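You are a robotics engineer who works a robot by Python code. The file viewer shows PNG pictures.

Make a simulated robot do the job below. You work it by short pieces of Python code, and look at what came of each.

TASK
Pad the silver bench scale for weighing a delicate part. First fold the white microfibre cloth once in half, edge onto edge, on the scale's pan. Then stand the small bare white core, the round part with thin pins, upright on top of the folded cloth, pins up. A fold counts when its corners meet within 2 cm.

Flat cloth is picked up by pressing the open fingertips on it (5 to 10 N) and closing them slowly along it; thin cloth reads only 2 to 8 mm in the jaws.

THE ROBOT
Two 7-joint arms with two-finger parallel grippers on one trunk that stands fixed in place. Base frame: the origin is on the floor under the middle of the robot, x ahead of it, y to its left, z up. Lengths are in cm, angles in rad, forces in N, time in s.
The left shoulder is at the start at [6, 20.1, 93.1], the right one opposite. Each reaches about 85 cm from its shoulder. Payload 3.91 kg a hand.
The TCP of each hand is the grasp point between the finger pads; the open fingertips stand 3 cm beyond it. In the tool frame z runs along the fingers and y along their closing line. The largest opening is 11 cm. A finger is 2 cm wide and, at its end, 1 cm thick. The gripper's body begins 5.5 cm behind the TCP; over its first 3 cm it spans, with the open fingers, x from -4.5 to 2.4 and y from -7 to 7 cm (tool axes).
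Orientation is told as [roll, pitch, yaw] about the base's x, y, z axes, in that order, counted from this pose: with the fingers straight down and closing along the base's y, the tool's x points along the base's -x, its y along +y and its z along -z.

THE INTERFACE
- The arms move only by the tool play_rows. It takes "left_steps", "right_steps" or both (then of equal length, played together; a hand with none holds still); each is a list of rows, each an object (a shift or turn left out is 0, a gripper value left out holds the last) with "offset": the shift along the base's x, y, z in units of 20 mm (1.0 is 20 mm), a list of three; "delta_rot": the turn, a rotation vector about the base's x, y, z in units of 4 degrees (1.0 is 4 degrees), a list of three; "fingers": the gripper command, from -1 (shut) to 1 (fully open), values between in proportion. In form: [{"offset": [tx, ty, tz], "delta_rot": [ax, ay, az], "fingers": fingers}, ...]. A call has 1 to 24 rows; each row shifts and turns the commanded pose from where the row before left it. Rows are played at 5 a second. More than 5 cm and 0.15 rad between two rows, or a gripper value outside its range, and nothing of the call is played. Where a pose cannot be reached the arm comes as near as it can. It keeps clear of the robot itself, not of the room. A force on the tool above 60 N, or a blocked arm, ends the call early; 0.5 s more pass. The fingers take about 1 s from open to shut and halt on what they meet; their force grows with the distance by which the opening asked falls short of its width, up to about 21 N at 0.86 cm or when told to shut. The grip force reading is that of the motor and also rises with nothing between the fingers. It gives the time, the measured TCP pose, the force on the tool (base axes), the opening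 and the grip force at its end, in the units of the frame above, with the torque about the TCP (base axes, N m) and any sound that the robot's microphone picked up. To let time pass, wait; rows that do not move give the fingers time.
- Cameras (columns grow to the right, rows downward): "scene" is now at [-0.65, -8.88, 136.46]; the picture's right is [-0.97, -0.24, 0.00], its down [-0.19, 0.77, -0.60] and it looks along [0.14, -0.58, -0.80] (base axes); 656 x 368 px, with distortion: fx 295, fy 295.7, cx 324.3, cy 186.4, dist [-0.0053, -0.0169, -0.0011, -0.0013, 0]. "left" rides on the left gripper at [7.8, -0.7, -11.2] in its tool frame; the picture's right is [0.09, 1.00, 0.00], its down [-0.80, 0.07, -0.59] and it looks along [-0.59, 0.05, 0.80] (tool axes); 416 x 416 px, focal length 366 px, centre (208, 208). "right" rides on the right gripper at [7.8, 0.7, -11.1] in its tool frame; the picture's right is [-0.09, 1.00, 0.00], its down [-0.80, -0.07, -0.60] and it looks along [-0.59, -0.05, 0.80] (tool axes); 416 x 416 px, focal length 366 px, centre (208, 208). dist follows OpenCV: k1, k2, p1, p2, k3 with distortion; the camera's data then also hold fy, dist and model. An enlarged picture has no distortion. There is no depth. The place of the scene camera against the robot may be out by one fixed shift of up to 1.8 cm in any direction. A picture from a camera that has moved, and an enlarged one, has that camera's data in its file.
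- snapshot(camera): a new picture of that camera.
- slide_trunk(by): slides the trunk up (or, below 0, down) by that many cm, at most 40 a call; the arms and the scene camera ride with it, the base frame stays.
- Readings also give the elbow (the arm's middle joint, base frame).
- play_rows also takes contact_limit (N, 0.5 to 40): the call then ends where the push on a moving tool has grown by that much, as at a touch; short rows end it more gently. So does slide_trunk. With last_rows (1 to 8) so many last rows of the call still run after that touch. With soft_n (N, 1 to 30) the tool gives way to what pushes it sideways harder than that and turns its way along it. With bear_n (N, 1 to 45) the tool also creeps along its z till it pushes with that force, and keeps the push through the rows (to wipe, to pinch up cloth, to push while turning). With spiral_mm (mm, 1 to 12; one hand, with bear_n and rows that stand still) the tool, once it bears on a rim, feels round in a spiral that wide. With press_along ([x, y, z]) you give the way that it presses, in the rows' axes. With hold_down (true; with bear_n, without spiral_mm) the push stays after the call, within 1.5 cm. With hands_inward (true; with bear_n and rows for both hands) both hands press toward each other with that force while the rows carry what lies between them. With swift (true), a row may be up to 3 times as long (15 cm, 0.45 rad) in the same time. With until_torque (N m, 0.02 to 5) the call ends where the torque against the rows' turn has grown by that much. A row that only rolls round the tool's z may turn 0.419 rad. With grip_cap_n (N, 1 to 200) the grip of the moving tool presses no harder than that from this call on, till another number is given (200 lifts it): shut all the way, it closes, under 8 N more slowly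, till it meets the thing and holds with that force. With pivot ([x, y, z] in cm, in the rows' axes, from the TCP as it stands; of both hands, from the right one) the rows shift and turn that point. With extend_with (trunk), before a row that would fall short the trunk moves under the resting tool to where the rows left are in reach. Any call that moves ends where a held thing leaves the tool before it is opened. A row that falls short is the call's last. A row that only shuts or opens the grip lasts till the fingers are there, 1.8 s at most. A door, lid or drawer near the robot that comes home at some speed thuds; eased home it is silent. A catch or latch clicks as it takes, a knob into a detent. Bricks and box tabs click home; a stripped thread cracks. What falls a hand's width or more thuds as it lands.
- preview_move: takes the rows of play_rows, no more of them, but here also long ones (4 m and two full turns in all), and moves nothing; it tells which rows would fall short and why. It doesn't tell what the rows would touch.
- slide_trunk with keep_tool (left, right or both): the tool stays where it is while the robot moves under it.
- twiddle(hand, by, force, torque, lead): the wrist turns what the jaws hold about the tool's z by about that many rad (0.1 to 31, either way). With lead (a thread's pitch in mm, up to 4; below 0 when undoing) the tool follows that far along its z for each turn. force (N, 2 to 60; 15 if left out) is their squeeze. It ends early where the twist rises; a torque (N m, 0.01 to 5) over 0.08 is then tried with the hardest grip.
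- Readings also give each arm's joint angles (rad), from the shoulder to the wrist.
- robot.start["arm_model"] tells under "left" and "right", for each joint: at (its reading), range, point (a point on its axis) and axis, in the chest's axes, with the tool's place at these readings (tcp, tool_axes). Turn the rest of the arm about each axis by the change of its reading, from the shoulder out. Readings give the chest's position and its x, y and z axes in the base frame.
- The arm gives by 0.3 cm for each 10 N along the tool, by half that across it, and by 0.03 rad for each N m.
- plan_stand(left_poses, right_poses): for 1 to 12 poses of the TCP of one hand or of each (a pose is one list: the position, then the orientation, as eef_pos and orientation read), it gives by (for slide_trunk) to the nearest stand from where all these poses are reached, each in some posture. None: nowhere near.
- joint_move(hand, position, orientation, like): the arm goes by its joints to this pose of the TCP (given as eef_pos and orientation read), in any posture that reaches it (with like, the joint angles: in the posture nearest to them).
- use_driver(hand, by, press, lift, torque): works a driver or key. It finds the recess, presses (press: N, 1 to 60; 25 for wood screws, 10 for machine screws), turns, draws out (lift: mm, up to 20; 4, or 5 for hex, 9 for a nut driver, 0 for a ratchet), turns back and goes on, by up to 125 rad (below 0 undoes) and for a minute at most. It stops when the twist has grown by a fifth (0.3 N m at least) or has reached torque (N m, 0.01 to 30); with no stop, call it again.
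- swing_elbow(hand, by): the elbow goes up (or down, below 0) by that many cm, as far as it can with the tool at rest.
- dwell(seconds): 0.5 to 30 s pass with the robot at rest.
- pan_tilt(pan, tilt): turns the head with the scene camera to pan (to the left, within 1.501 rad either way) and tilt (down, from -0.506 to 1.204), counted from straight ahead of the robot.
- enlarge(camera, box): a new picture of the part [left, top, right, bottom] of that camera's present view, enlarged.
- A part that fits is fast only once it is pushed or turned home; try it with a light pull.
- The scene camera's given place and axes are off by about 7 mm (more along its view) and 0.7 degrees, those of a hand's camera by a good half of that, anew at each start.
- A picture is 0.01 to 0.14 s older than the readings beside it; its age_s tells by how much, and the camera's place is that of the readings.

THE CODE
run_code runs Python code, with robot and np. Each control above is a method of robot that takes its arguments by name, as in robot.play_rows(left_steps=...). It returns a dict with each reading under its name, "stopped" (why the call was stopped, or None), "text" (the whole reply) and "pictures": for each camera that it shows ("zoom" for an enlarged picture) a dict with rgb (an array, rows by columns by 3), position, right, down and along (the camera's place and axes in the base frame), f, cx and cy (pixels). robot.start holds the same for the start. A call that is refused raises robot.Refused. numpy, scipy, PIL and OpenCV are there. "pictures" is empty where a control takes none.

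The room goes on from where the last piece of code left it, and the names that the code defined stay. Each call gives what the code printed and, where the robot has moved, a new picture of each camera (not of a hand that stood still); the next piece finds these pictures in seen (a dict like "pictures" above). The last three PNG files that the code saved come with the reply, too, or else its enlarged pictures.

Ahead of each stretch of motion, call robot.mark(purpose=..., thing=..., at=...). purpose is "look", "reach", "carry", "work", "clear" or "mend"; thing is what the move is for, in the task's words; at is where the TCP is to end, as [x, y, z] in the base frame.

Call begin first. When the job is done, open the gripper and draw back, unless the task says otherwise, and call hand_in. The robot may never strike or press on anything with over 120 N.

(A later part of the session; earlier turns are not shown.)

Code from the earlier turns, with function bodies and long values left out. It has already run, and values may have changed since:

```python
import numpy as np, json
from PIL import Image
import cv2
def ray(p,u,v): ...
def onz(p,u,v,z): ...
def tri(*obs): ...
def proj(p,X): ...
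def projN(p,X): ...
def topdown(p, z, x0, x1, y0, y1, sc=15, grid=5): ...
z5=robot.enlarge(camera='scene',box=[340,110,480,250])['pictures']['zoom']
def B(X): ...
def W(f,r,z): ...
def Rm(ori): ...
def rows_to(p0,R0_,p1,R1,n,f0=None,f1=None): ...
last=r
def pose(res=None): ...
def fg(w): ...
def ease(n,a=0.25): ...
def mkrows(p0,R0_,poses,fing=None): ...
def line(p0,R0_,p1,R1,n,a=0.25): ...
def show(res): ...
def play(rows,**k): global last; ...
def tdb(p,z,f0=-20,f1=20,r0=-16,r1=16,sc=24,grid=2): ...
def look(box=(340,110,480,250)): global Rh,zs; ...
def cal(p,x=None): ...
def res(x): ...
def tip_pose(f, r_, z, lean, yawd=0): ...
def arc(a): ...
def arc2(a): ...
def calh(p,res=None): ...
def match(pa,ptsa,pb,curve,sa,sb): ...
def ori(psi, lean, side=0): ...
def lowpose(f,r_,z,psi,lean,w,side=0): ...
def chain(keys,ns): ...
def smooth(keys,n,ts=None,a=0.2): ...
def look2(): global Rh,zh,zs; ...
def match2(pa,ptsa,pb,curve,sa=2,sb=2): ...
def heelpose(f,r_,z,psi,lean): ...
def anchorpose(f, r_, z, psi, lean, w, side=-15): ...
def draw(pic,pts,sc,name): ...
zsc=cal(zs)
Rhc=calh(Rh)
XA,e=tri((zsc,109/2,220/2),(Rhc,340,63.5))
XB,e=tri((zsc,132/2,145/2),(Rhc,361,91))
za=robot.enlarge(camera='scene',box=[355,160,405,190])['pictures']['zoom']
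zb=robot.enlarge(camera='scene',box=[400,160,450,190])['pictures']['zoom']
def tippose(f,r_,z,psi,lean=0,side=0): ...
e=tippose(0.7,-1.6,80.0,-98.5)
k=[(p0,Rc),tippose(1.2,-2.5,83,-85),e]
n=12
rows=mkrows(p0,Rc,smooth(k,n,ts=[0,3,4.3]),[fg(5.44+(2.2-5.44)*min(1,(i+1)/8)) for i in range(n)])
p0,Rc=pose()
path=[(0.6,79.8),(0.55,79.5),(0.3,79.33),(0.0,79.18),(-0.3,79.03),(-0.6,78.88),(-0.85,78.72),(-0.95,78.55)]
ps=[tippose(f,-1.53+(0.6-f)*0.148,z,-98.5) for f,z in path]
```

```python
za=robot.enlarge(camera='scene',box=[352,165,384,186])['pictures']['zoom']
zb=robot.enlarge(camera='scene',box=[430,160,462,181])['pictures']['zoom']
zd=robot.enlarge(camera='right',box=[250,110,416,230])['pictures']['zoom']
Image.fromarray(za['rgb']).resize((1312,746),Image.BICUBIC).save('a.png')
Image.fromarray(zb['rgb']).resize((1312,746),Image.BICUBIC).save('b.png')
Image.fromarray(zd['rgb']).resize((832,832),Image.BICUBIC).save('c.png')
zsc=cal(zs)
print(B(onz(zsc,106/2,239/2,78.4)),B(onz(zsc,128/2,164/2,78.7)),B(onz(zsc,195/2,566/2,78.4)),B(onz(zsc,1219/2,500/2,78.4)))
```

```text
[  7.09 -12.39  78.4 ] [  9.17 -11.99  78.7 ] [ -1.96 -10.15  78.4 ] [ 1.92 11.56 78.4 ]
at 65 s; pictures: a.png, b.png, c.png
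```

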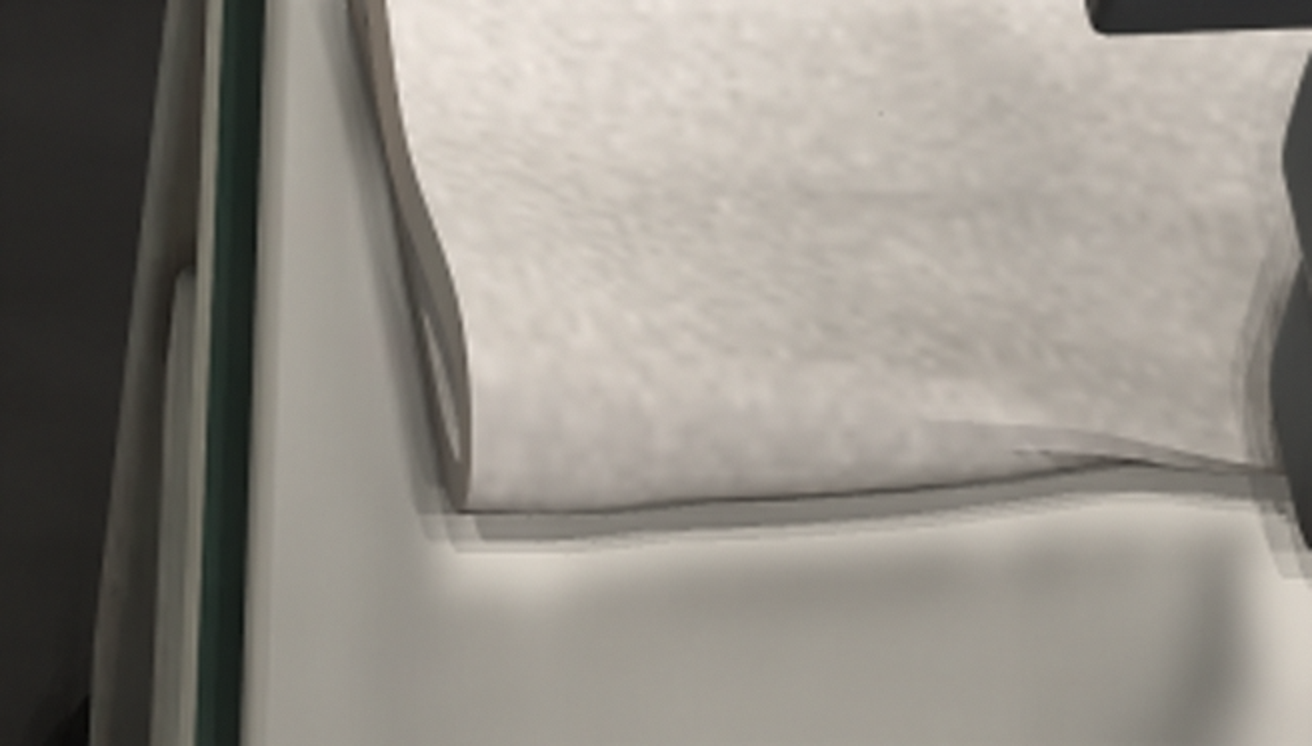

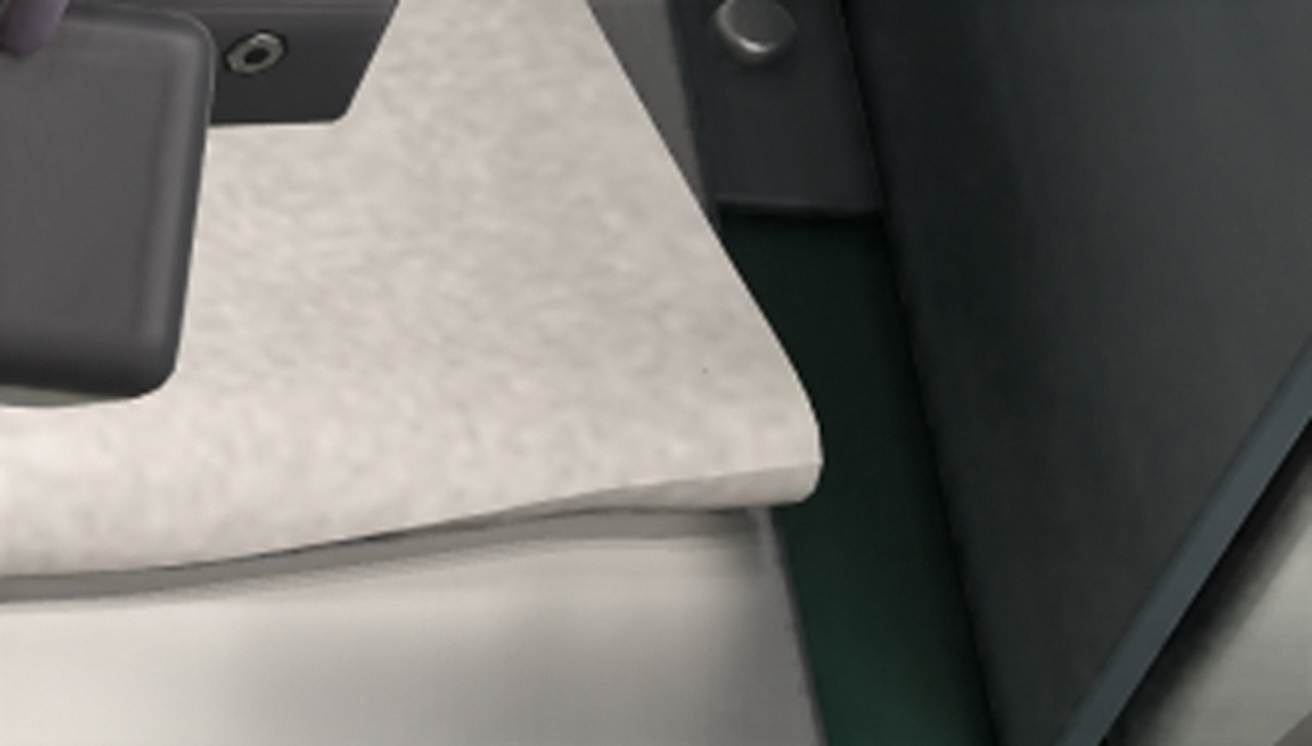

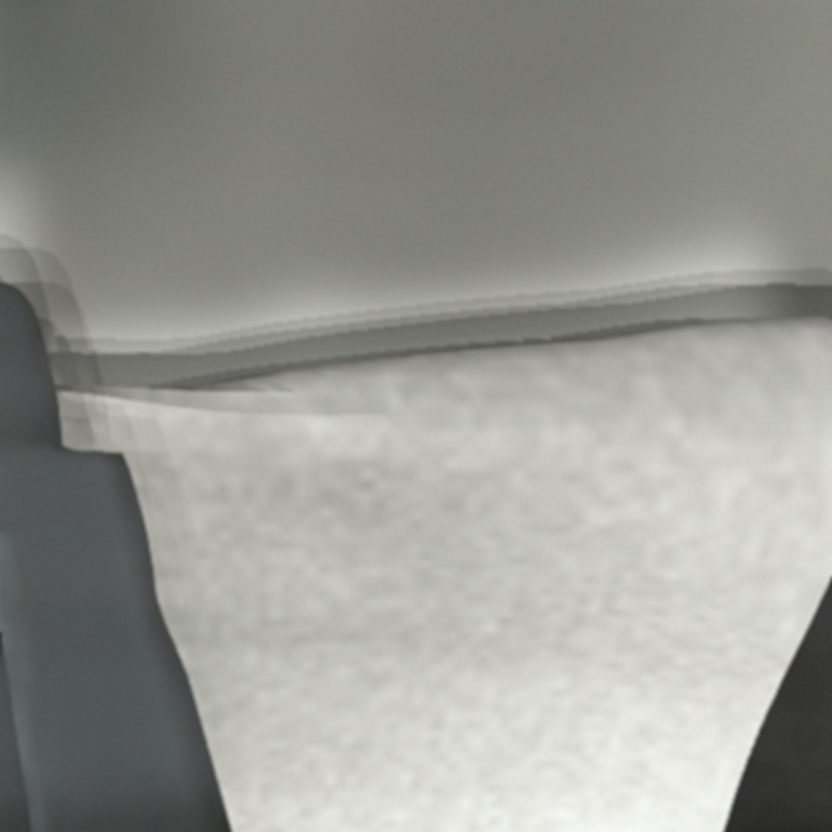

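```python
def holdpose(f,r_,z,psi,w,dz):
    lean=np.degrees(np.arcsin(dz/(w+0.7)))
    R=ori(psi,lean);return W(f,r_,z)-R@np.array([0,-w/2-0.35,3]),R
p0,Rc=pose()
s0=holdpose(0.5,0.35,78.3,-98.5,2.2,0.33)
k=[(p0,Rc),(p0+np.array([0,0,0.9]),Rc),holdpose(0.5,0.35,79.4,-98.5,2.2,0.33),s0]
robot.mark(purpose='mend',thing='white microfibre cloth',at=list(holdpose(0.5,0.35,78.3,-101.5,9.7,0.33)[0]))
play(mkrows(p0,Rc,smooth(k,7,ts=[0,1,2,3.3],a=0.15)))
n=18
ws=[2.2+7.5*(i+1)/n for i in range(n)]+[9.7]
wa=[2.2+7.5*(i+0.4)/n for i in range(n)]+[9.7]
ps=[holdpose(0.5,0.35,78.3,-98.5-3*(w-2.2)/7.5,w,0.33) for w in wa]
look2()
Image.fromarray(zs['rgb']).resize((1312,746),Image.BICUBIC).save('b.png')
play(mkrows(*s0,ps,[fg(w) for w in ws]))
look2()
```

```text
stopped None | t 67.0 | bench [ 0.39 -0.87 81.64] pos [24.9, -46.67, 81.64] ori [0.11, 0.001, -0.644] F [-0.9, -0.1, 3.3] T [-0.01, 0.03, 0.0] w 2.19 ff 0.1
 q [-0.948, -0.351, -1.644, 2.028, -0.632, 0.941, 0.232] elbow [-1.0, -39.84, 119.44] chest [0.1, -0.05, 93.08]
  > right joints allow a turn about the tool's z of: [3.142, -3.665]
stopped None | t 71.1 | bench [-0.35 -4.71 81.45] pos [27.13, -43.46, 81.45] ori [0.024, -0.002, -0.592] F [0.3, -0.8, 3.0] T [-0.09, 0.02, 0.05] w 9.7 ff 0.0
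 q [-1.138, -0.269, -1.714, 2.094, -0.691, 0.915, 0.389] elbow [2.04, -38.94, 121.0] chest [0.11, -0.04, 93.07]
  > right joints allow a turn about the tool's z of: [2.793, -3.84]
at 71 s; pictures: scene, right, b.png, a.png, c.png
```

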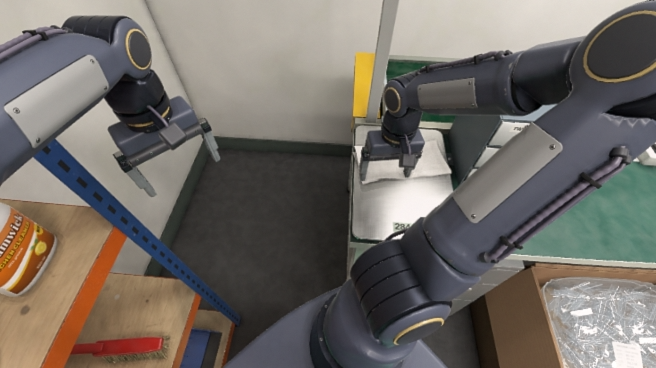

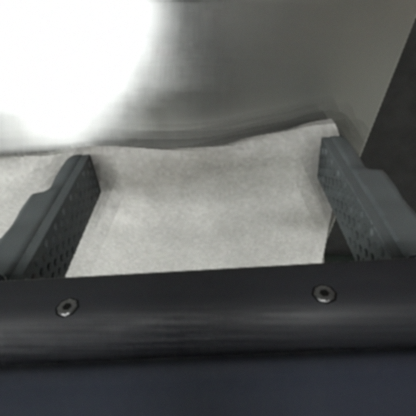

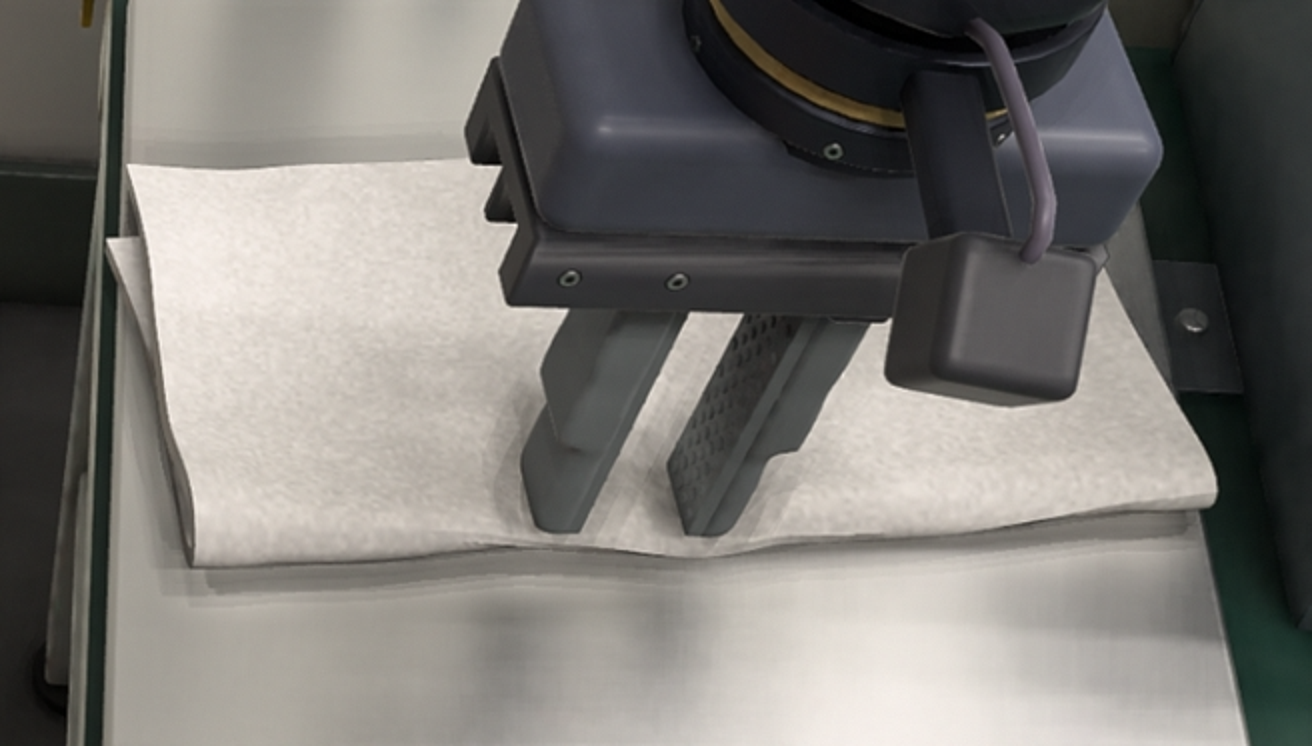

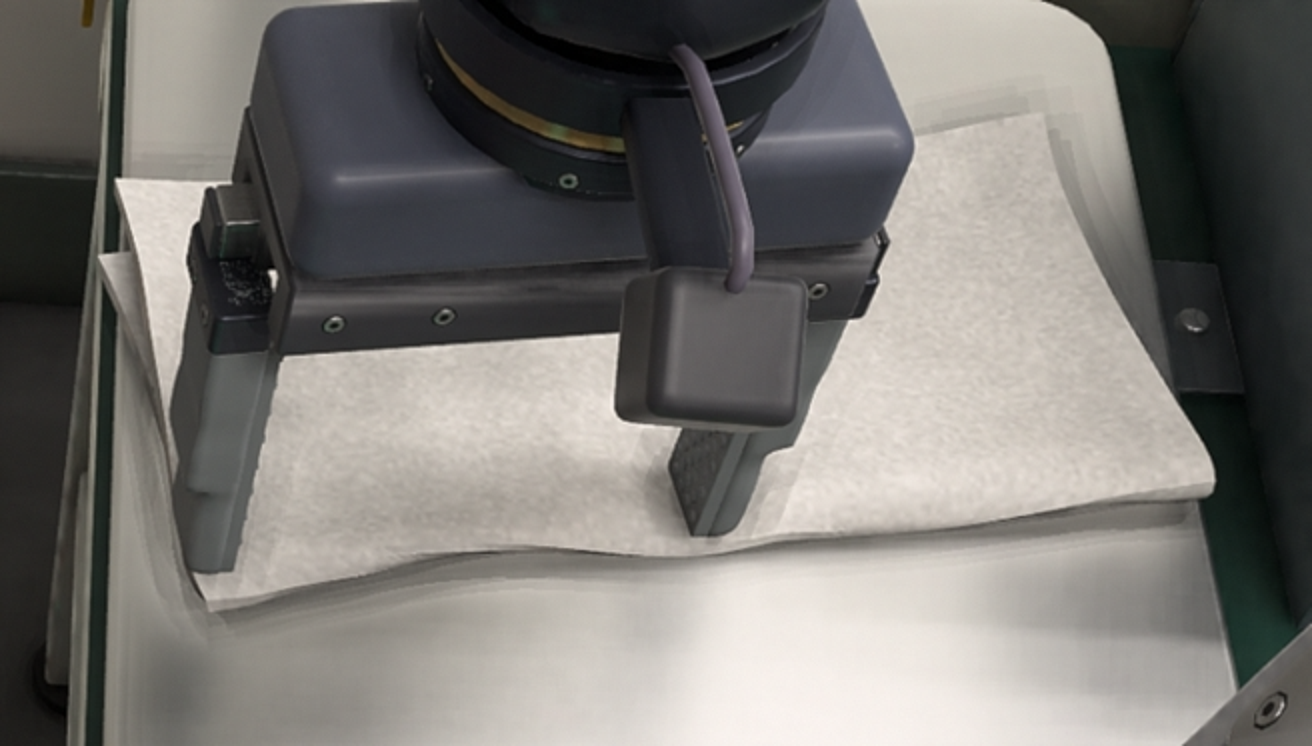

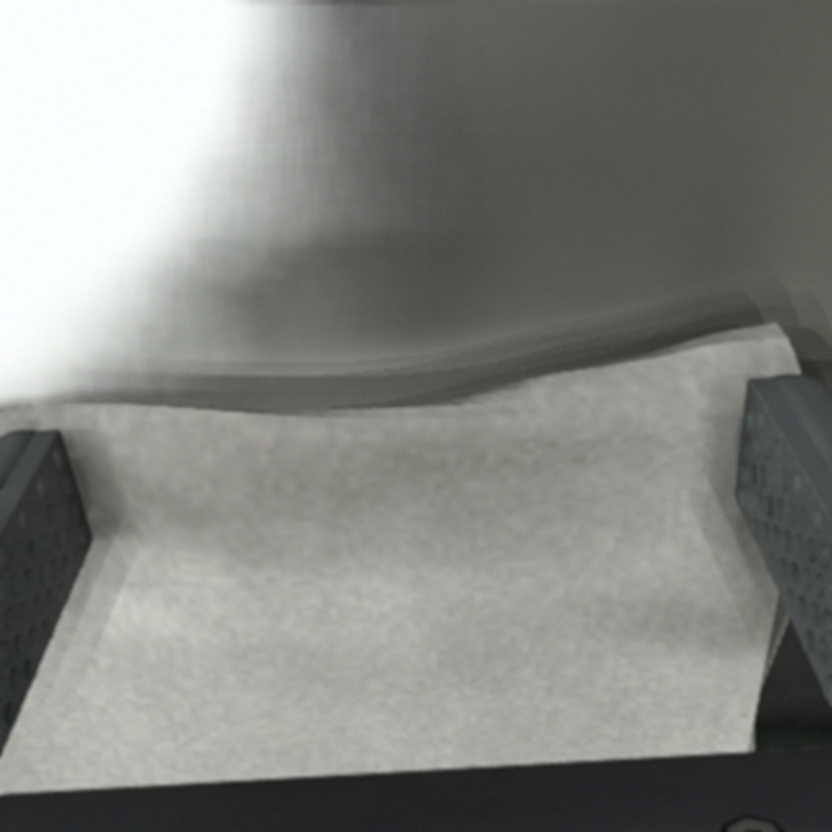

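```python
zsc=cal(zs)
def L(a,b,e):
    A_=onz(zsc,a[0]/2,a[1]/2,78.4);B_=onz(zsc,b[0]/2,b[1]/2,78.7);E_=onz(zsc,e[0]/2,e[1]/2,78.35)
    print(B(A_),B(B_),B(E_),'L1',np.linalg.norm((A_-E_)[:2]),'L2',np.linalg.norm((B_-E_)[:2]),'gap',np.linalg.norm(A_-B_))
L((106,239),(128,164),(195,566));L((99,254),(115,179),(210,610))
print('C',B(onz(zsc,1042/2,113/2,78.7)),'foldR',B(onz(zsc,1210/2,497/2,78.35)))
za=robot.enlarge(camera='scene',box=[348,150,392,190])['pictures']['zoom']
Image.fromarray(za['rgb']).resize((1312,746),Image.BICUBIC).save('a.png')
Image.fromarray(tdb(cal(z5),78.35,-12,16,-14,14,36)).save('b.png')
```

```text
[  7.08 -12.39  78.4 ] [  9.16 -11.99  78.7 ] [ -1.92 -10.15  78.35] L1 9.282702469868681 L2 11.240357233437548 gap 2.1383811167975986
[  6.61 -12.53  78.4 ] [  8.67 -12.27  78.7 ] [-3.04 -9.81 78.35] L1 10.030325811324147 L2 11.963347562706769 gap 2.090149439822061
C [12.83  9.05 78.7 ] foldR [ 2.02 11.41 78.35]
at 71 s; pictures: a.png, b.png
```

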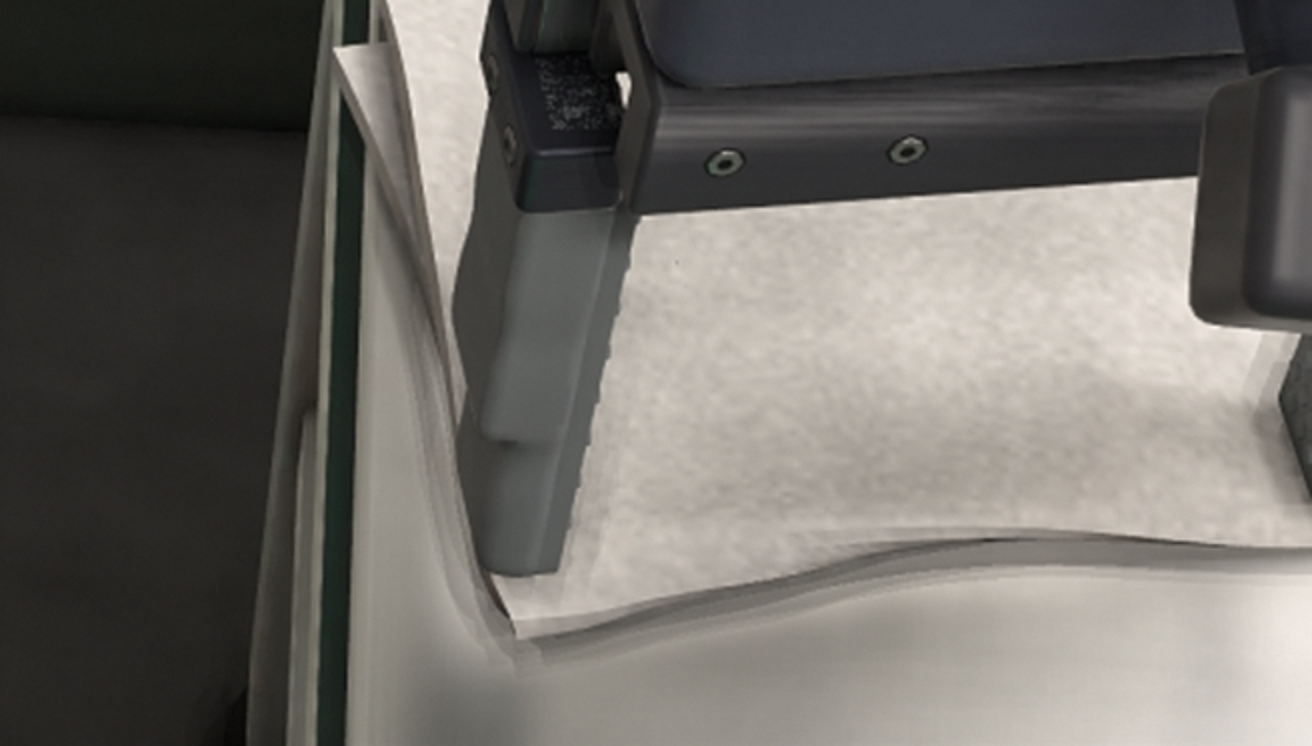

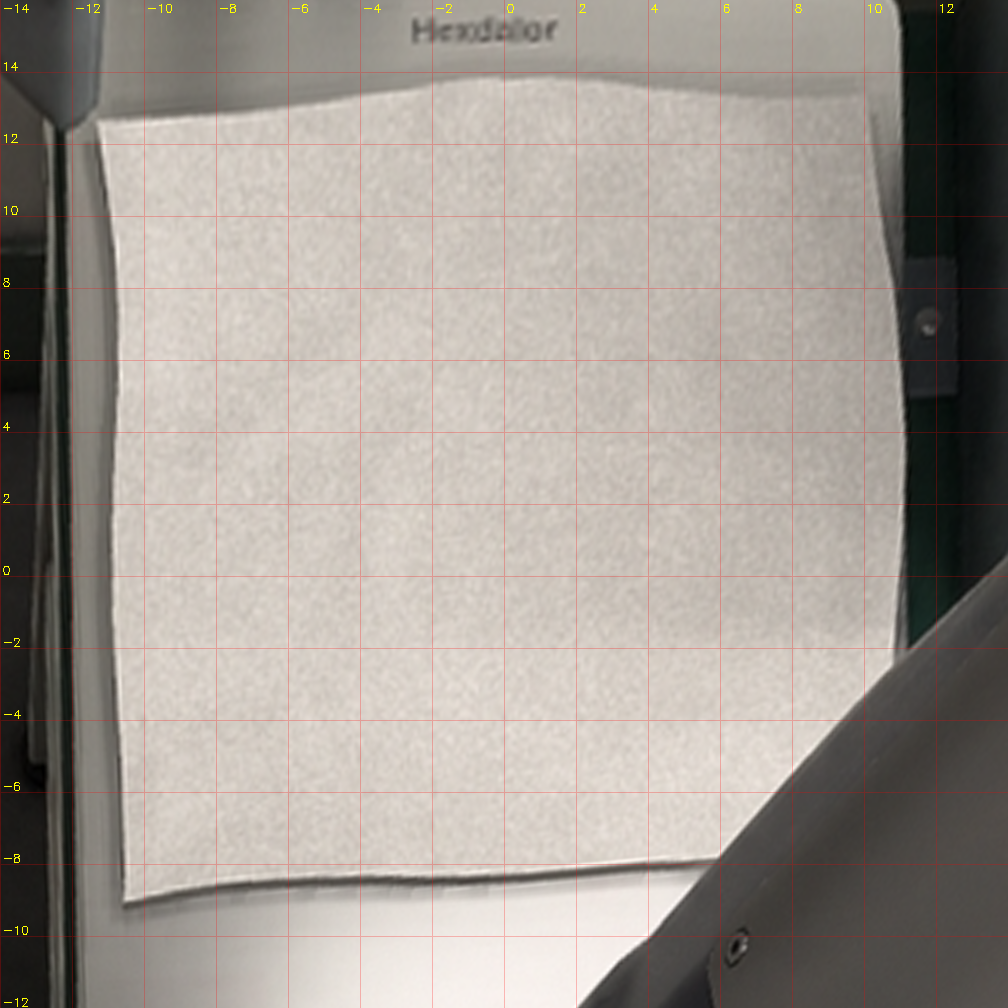

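```python
k0=holdpose(0.5,0.35,78.3,-101.5,9.7,0.33)
k1=holdpose(0.5,0.35,78.35,-101.5,9.7,0.05)
k2=holdpose(1.0,-0.05,78.35,-90.8,9.7,0.05)
robot.mark(purpose='mend',thing='white microfibre cloth',at=list(k2[0]))
ps=[k1]+line(*k1,*k2,7,0.3)
up=(k2[0]+np.array([0,0,2.5]),k2[1])
e=(W(4.5,-8.8,85.5),ori(-22,-3,-12))
ps2=smooth([k2,up,e],15,ts=[0,1.3,7],a=0.15)
play(mkrows(*k0,ps+ps2,[None]*11+[fg(9.7-3.2*min(1,(i+1)/8)) for i in range(12)]))
look2()
```

```text
stopped None | t 76.1 | bench [ 4.57 -8.83 85.44] pos [33.51, -44.1, 85.44] ori [-0.057, 0.209, -1.99] F [0.3, -0.8, -0.2] T [0.02, 0.0, -0.02] w 6.46 ff 0.2
 q [-1.541, -0.325, -2.026, 1.784, -0.433, 1.147, 1.627] elbow [5.56, -41.52, 119.23] chest [0.14, -0.06, 93.07]
  > right joints allow a turn about the tool's z of: [1.571, -5.236]
at 76 s; pictures: scene, right, a.png, c.png
```

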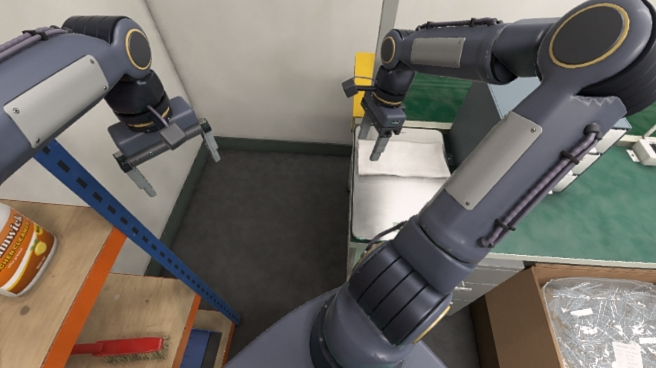

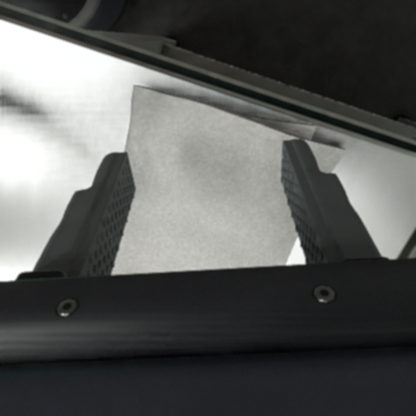

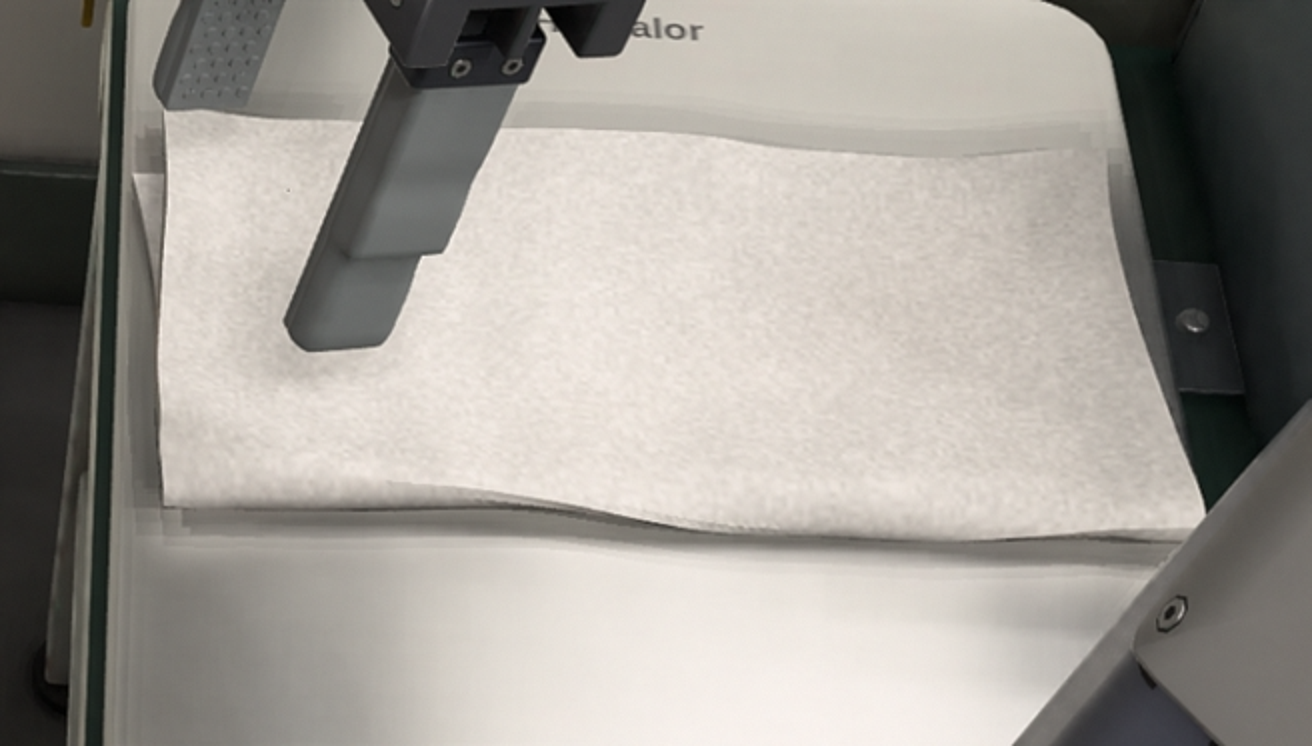

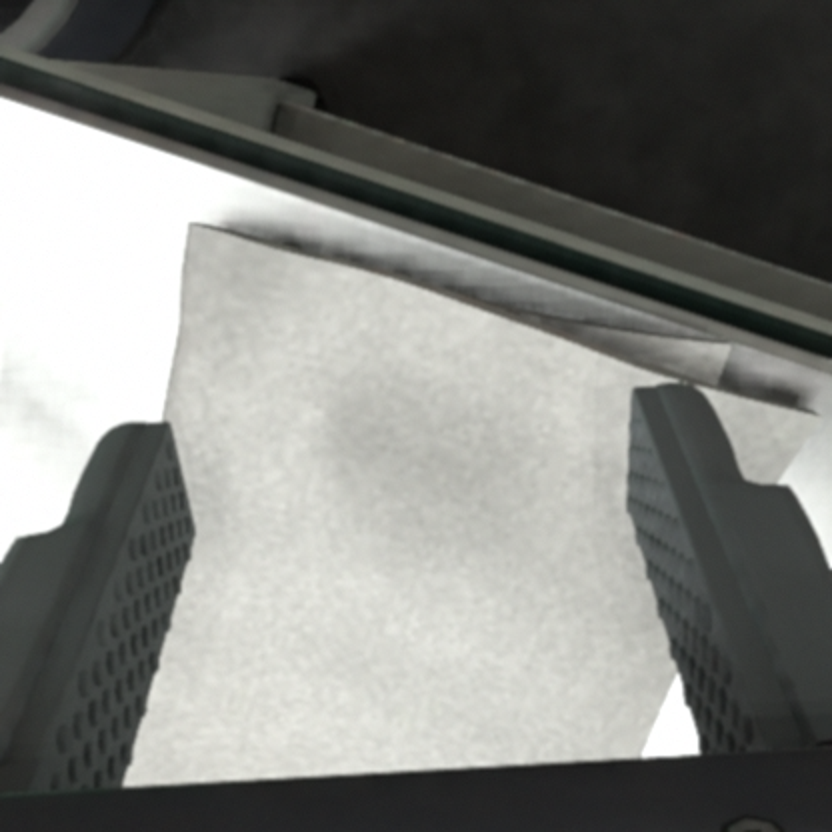

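```python
zsc=cal(zs);zhc=calh(zh)
XA,e=tri((zsc,132/2,173/2),(zhc,730/2,343/2));print('A',B(XA),e)
XB,e=tri((zsc,164/2,108/2),(zhc,818/2,413/2));print('B',B(XB),e,np.linalg.norm(XA-XB))
XE,e=tri((zsc,163/2,505/2),(zhc,189/2,224/2));print('E',B(XE),e)
a_=onz(zhc,365,171.5,78.38);b_=onz(zhc,409,206.5,78.66);print(B(a_),B(b_),np.linalg.norm(a_-b_))
print('L2 left edge',[B(onz(zhc,u/2,v/2,78.75)) for u,v in [(718,387),(640,365),(540,330)]])
print('C',B(onz(zsc,1106/2,149/2,78.7)))
Image.fromarray(np.hstack([tdb(zsc,78.6,-6,16,-14,14,28),tdb(calh(Rh),78.6,-6,16,-14,14,28)])).save('c.png')
```

```text
A [  9.1  -11.91  78.48] [0.04, 0.04]
B [ 11.03 -11.27  78.68] [0.05, 0.05] 2.042652588968753
E [ -0.55 -10.92  78.6 ] [0.04, 0.04]
[  9.12 -11.94  78.38] [ 11.02 -11.32  78.66] 2.0199004447697653
L2 left edge [array([  9.15, -11.21,  78.75]), array([  7.71, -11.15,  78.75]), array([  5.83, -11.17,  78.75])]
C [11.82 10.38 78.7 ]
at 76 s; pictures: c.png
```

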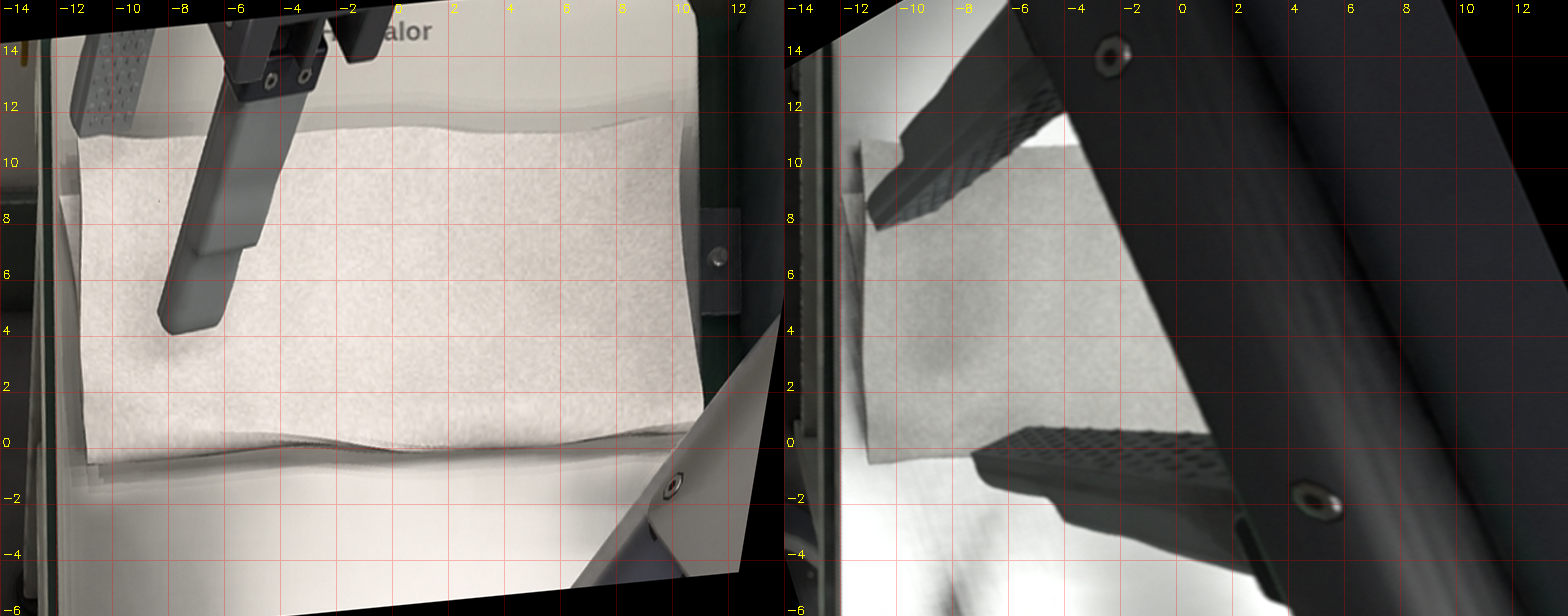

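```python
def spread(df,z=78.0,dz=0.66,fa=8.3,ra=-11.5,d0=6.4,dr=2.5):
    L_=np.hypot(d0+df,dr);w=np.hypot(L_,dz)
    return anchorpose(fa,ra,z,-np.degrees(np.arctan2(dr,d0+df)),-np.degrees(np.arcsin(dz/w)),w),w
p0,Rc=pose()
(k0,w0)=spread(0,z=79.3)
robot.mark(purpose='mend',thing='white microfibre cloth',at=list(spread(2.1)[0][0]))
ps=line(p0,Rc,*k0,5,0.3)+[spread(0,z=z)[0] for z in (78.9,78.55,78.3,78.1,77.95)]
play(mkrows(p0,Rc,ps,[fg(w0)]*10),contact_limit=4)
def tips():
    p,R=pose();w=last['right_width']
    print('anchor',B(p+R@np.array([-1,w/2,3])),'rear',B(p+R@np.array([-1,-w/2,3])))
tips();look2()
Image.fromarray(zs['rgb']).resize((1312,746),Image.BICUBIC).save('a.png')
```

```text
stopped None | t 78.9 | bench [  5.32 -10.62  81.57] pos [35.31, -43.39, 81.57] ori [-0.106, 0.256, -2.023] F [-1.0, 1.1, 2.2] T [-0.01, -0.02, -0.01] w 6.83 ff 0.0
 q [-1.677, -0.473, -2.122, 1.756, -0.508, 1.121, 1.721] elbow [7.28, -44.64, 116.23] chest [0.19, -0.11, 93.09]
  > right joints allow a turn about the tool's z of: [1.396, -5.236]
anchor [  8.25 -11.54  78.08] rear [ 1.92 -9.07 78.78]
at 79 s; pictures: scene, right, c.png, a.png
```

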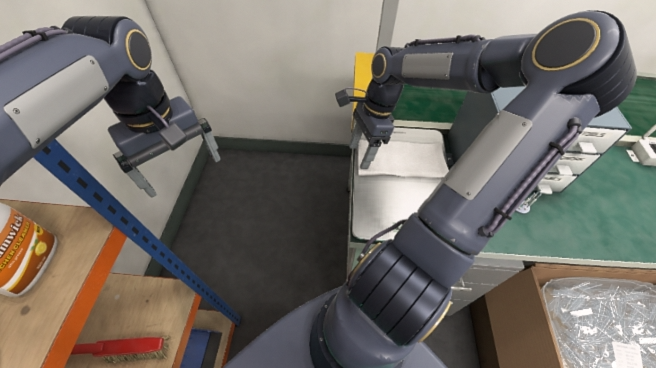

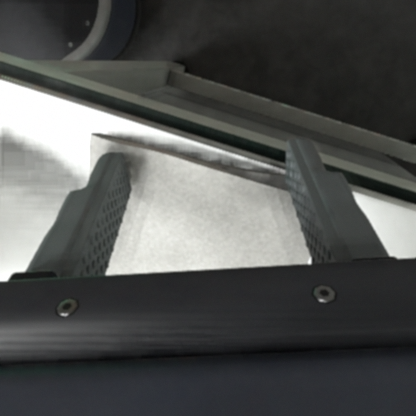

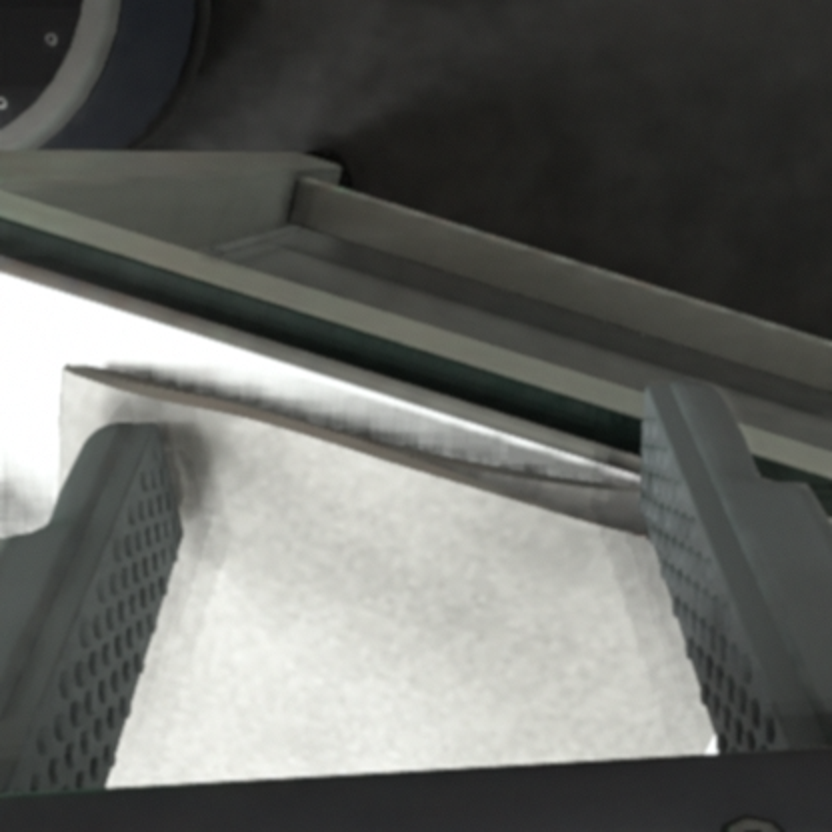

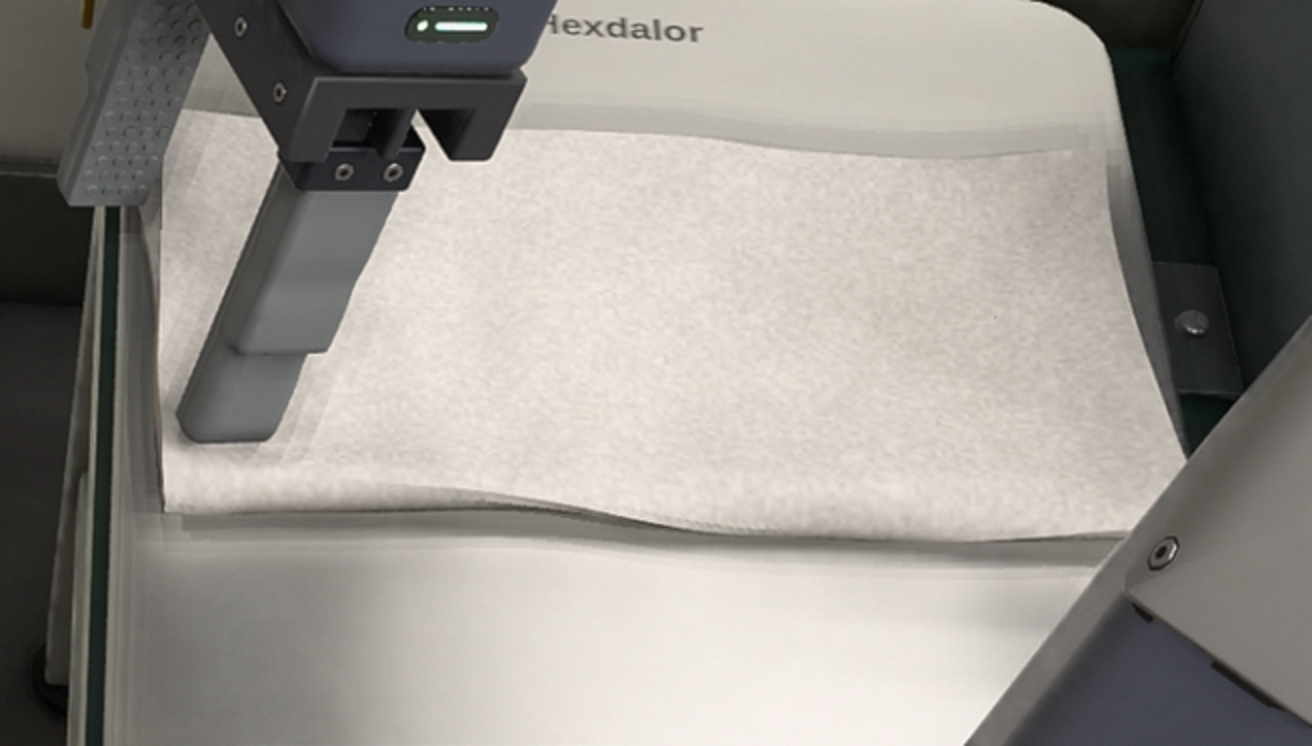

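```python
k0,w0=spread(0,z=77.95)
n=6
ws=[spread(2.1*(i+1)/n)[1] for i in range(n)]+[spread(2.1)[1]]
ps=[spread(2.1*(i+0.5)/n,z=77.92,dz=0.6)[0] for i in range(n)]+[spread(2.1,z=77.92,dz=0.6)[0]]
play(mkrows(*k0,ps,[fg(w) for w in ws]))
kcmd=ps[-1]
tips();look2()
```

```text
stopped None | t 80.7 | bench [  4.33 -10.56  81.52] pos [34.58, -42.72, 81.52] ori [-0.068, 0.259, -2.099] F [0.5, -1.0, 3.6] T [-0.09, -0.12, -0.03] w 8.95 ff 0.3
 q [-1.614, -0.417, -2.103, 1.838, -0.471, 1.019, 1.765] elbow [6.54, -43.49, 117.47] chest [0.19, -0.1, 93.08]
  > right joints allow a turn about the tool's z of: [1.396, -5.411]
anchor [  8.47 -11.58  78.08] rear [-0.1  -9.05 78.66]
at 81 s; pictures: scene, right, a.png, c.png
```

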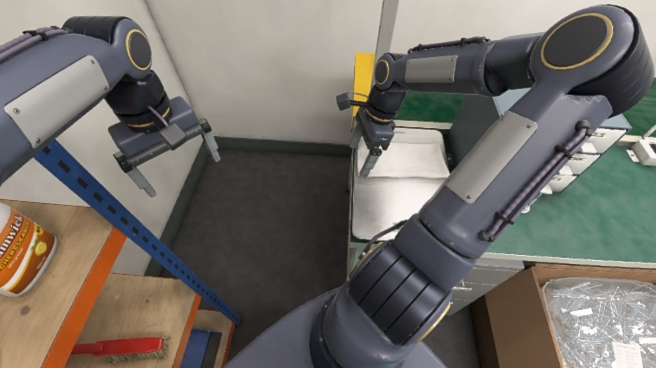

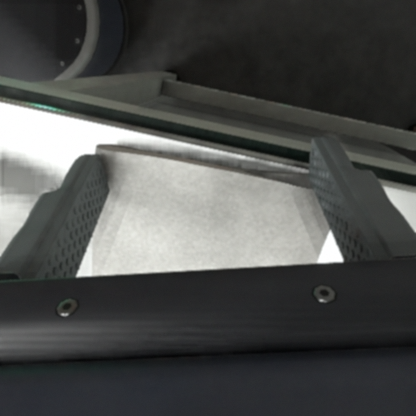

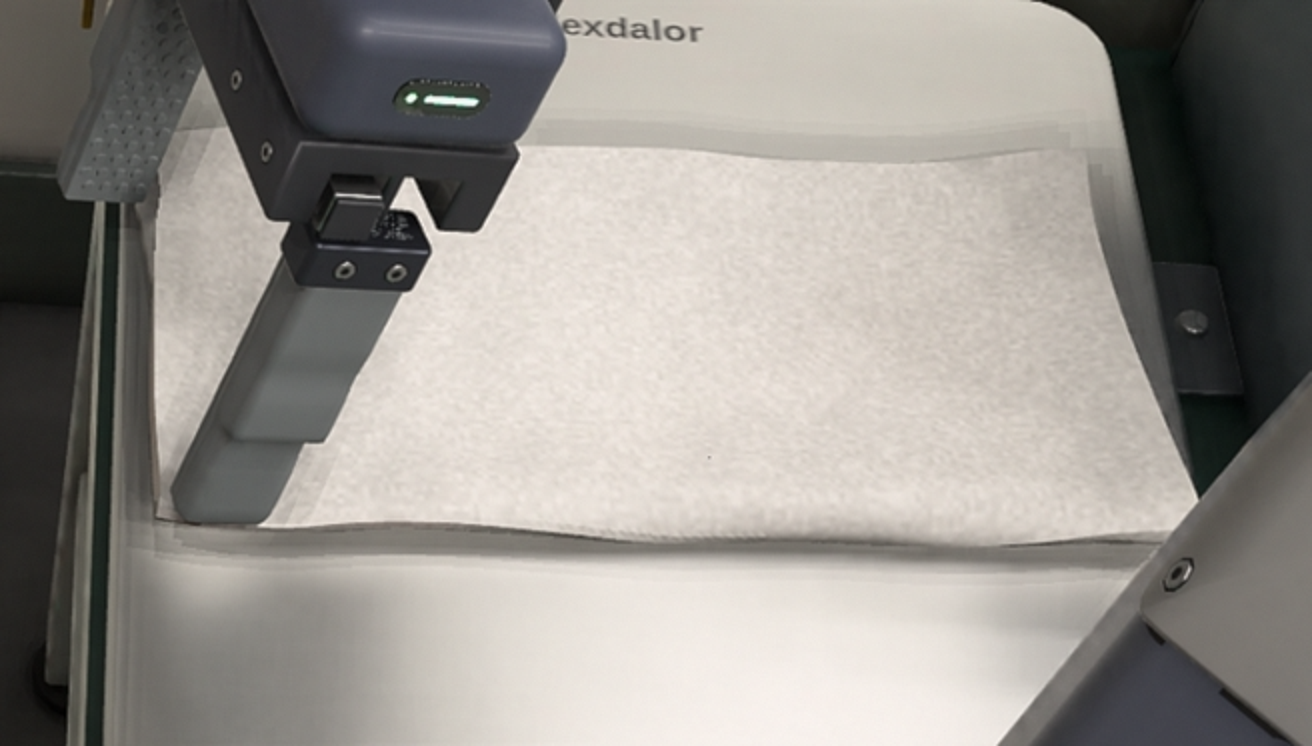

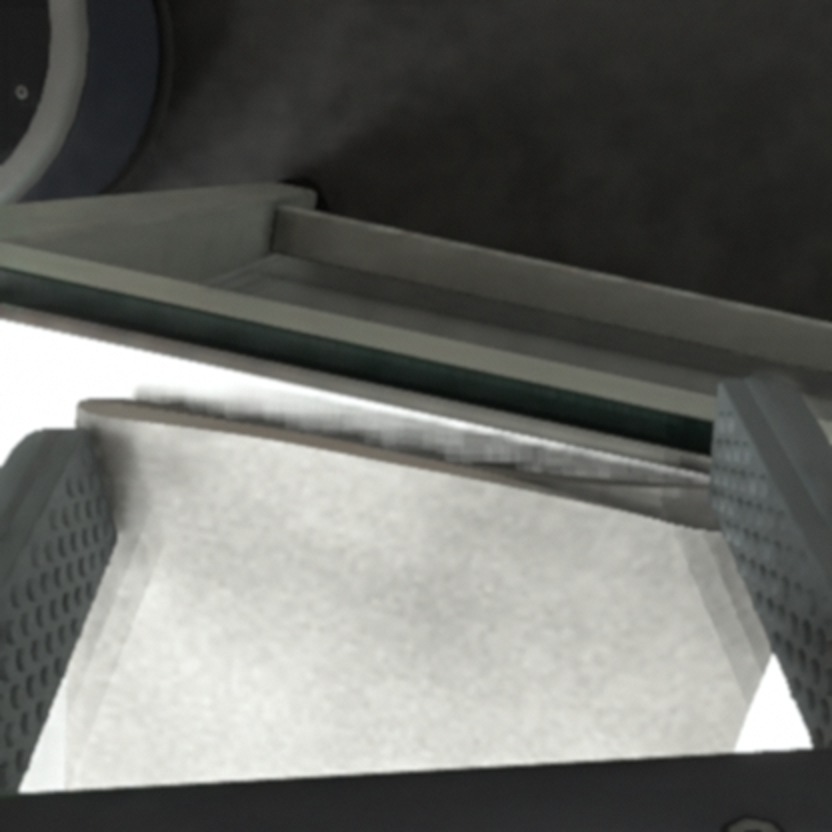

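```python
k1=spread(2.1,z=78.0,dz=0.2)[0]
up=(k1[0]+np.array([0,0,2.0]),k1[1])
e=(W(3.5,-8.0,86.0),ori(-28,-2,-8))
ps=[spread(2.1,z=77.96,dz=0.4)[0],k1,k1,k1]+smooth([k1,up,e],8,ts=[0,1.6,3.5],a=0.3)
robot.mark(purpose='clear',thing='white microfibre cloth',at=list(e[0]))
play(mkrows(*kcmd,ps))
look2()
```

```text
stopped None | t 83.4 | bench [ 3.63 -7.97 86.09] pos [32.24, -44.03, 86.09] ori [-0.036, 0.138, -1.887] F [0.0, -0.5, 0.5] T [-0.01, 0.02, -0.01] w 8.94 ff 0.1
 q [-1.487, -0.253, -1.986, 1.84, -0.456, 1.122, 1.543] elbow [5.21, -39.29, 121.1] chest [0.19, -0.1, 93.08]
  > right joints allow a turn about the tool's z of: [1.571, -5.061]
at 83 s; pictures: scene, right, a.png, c.png
```

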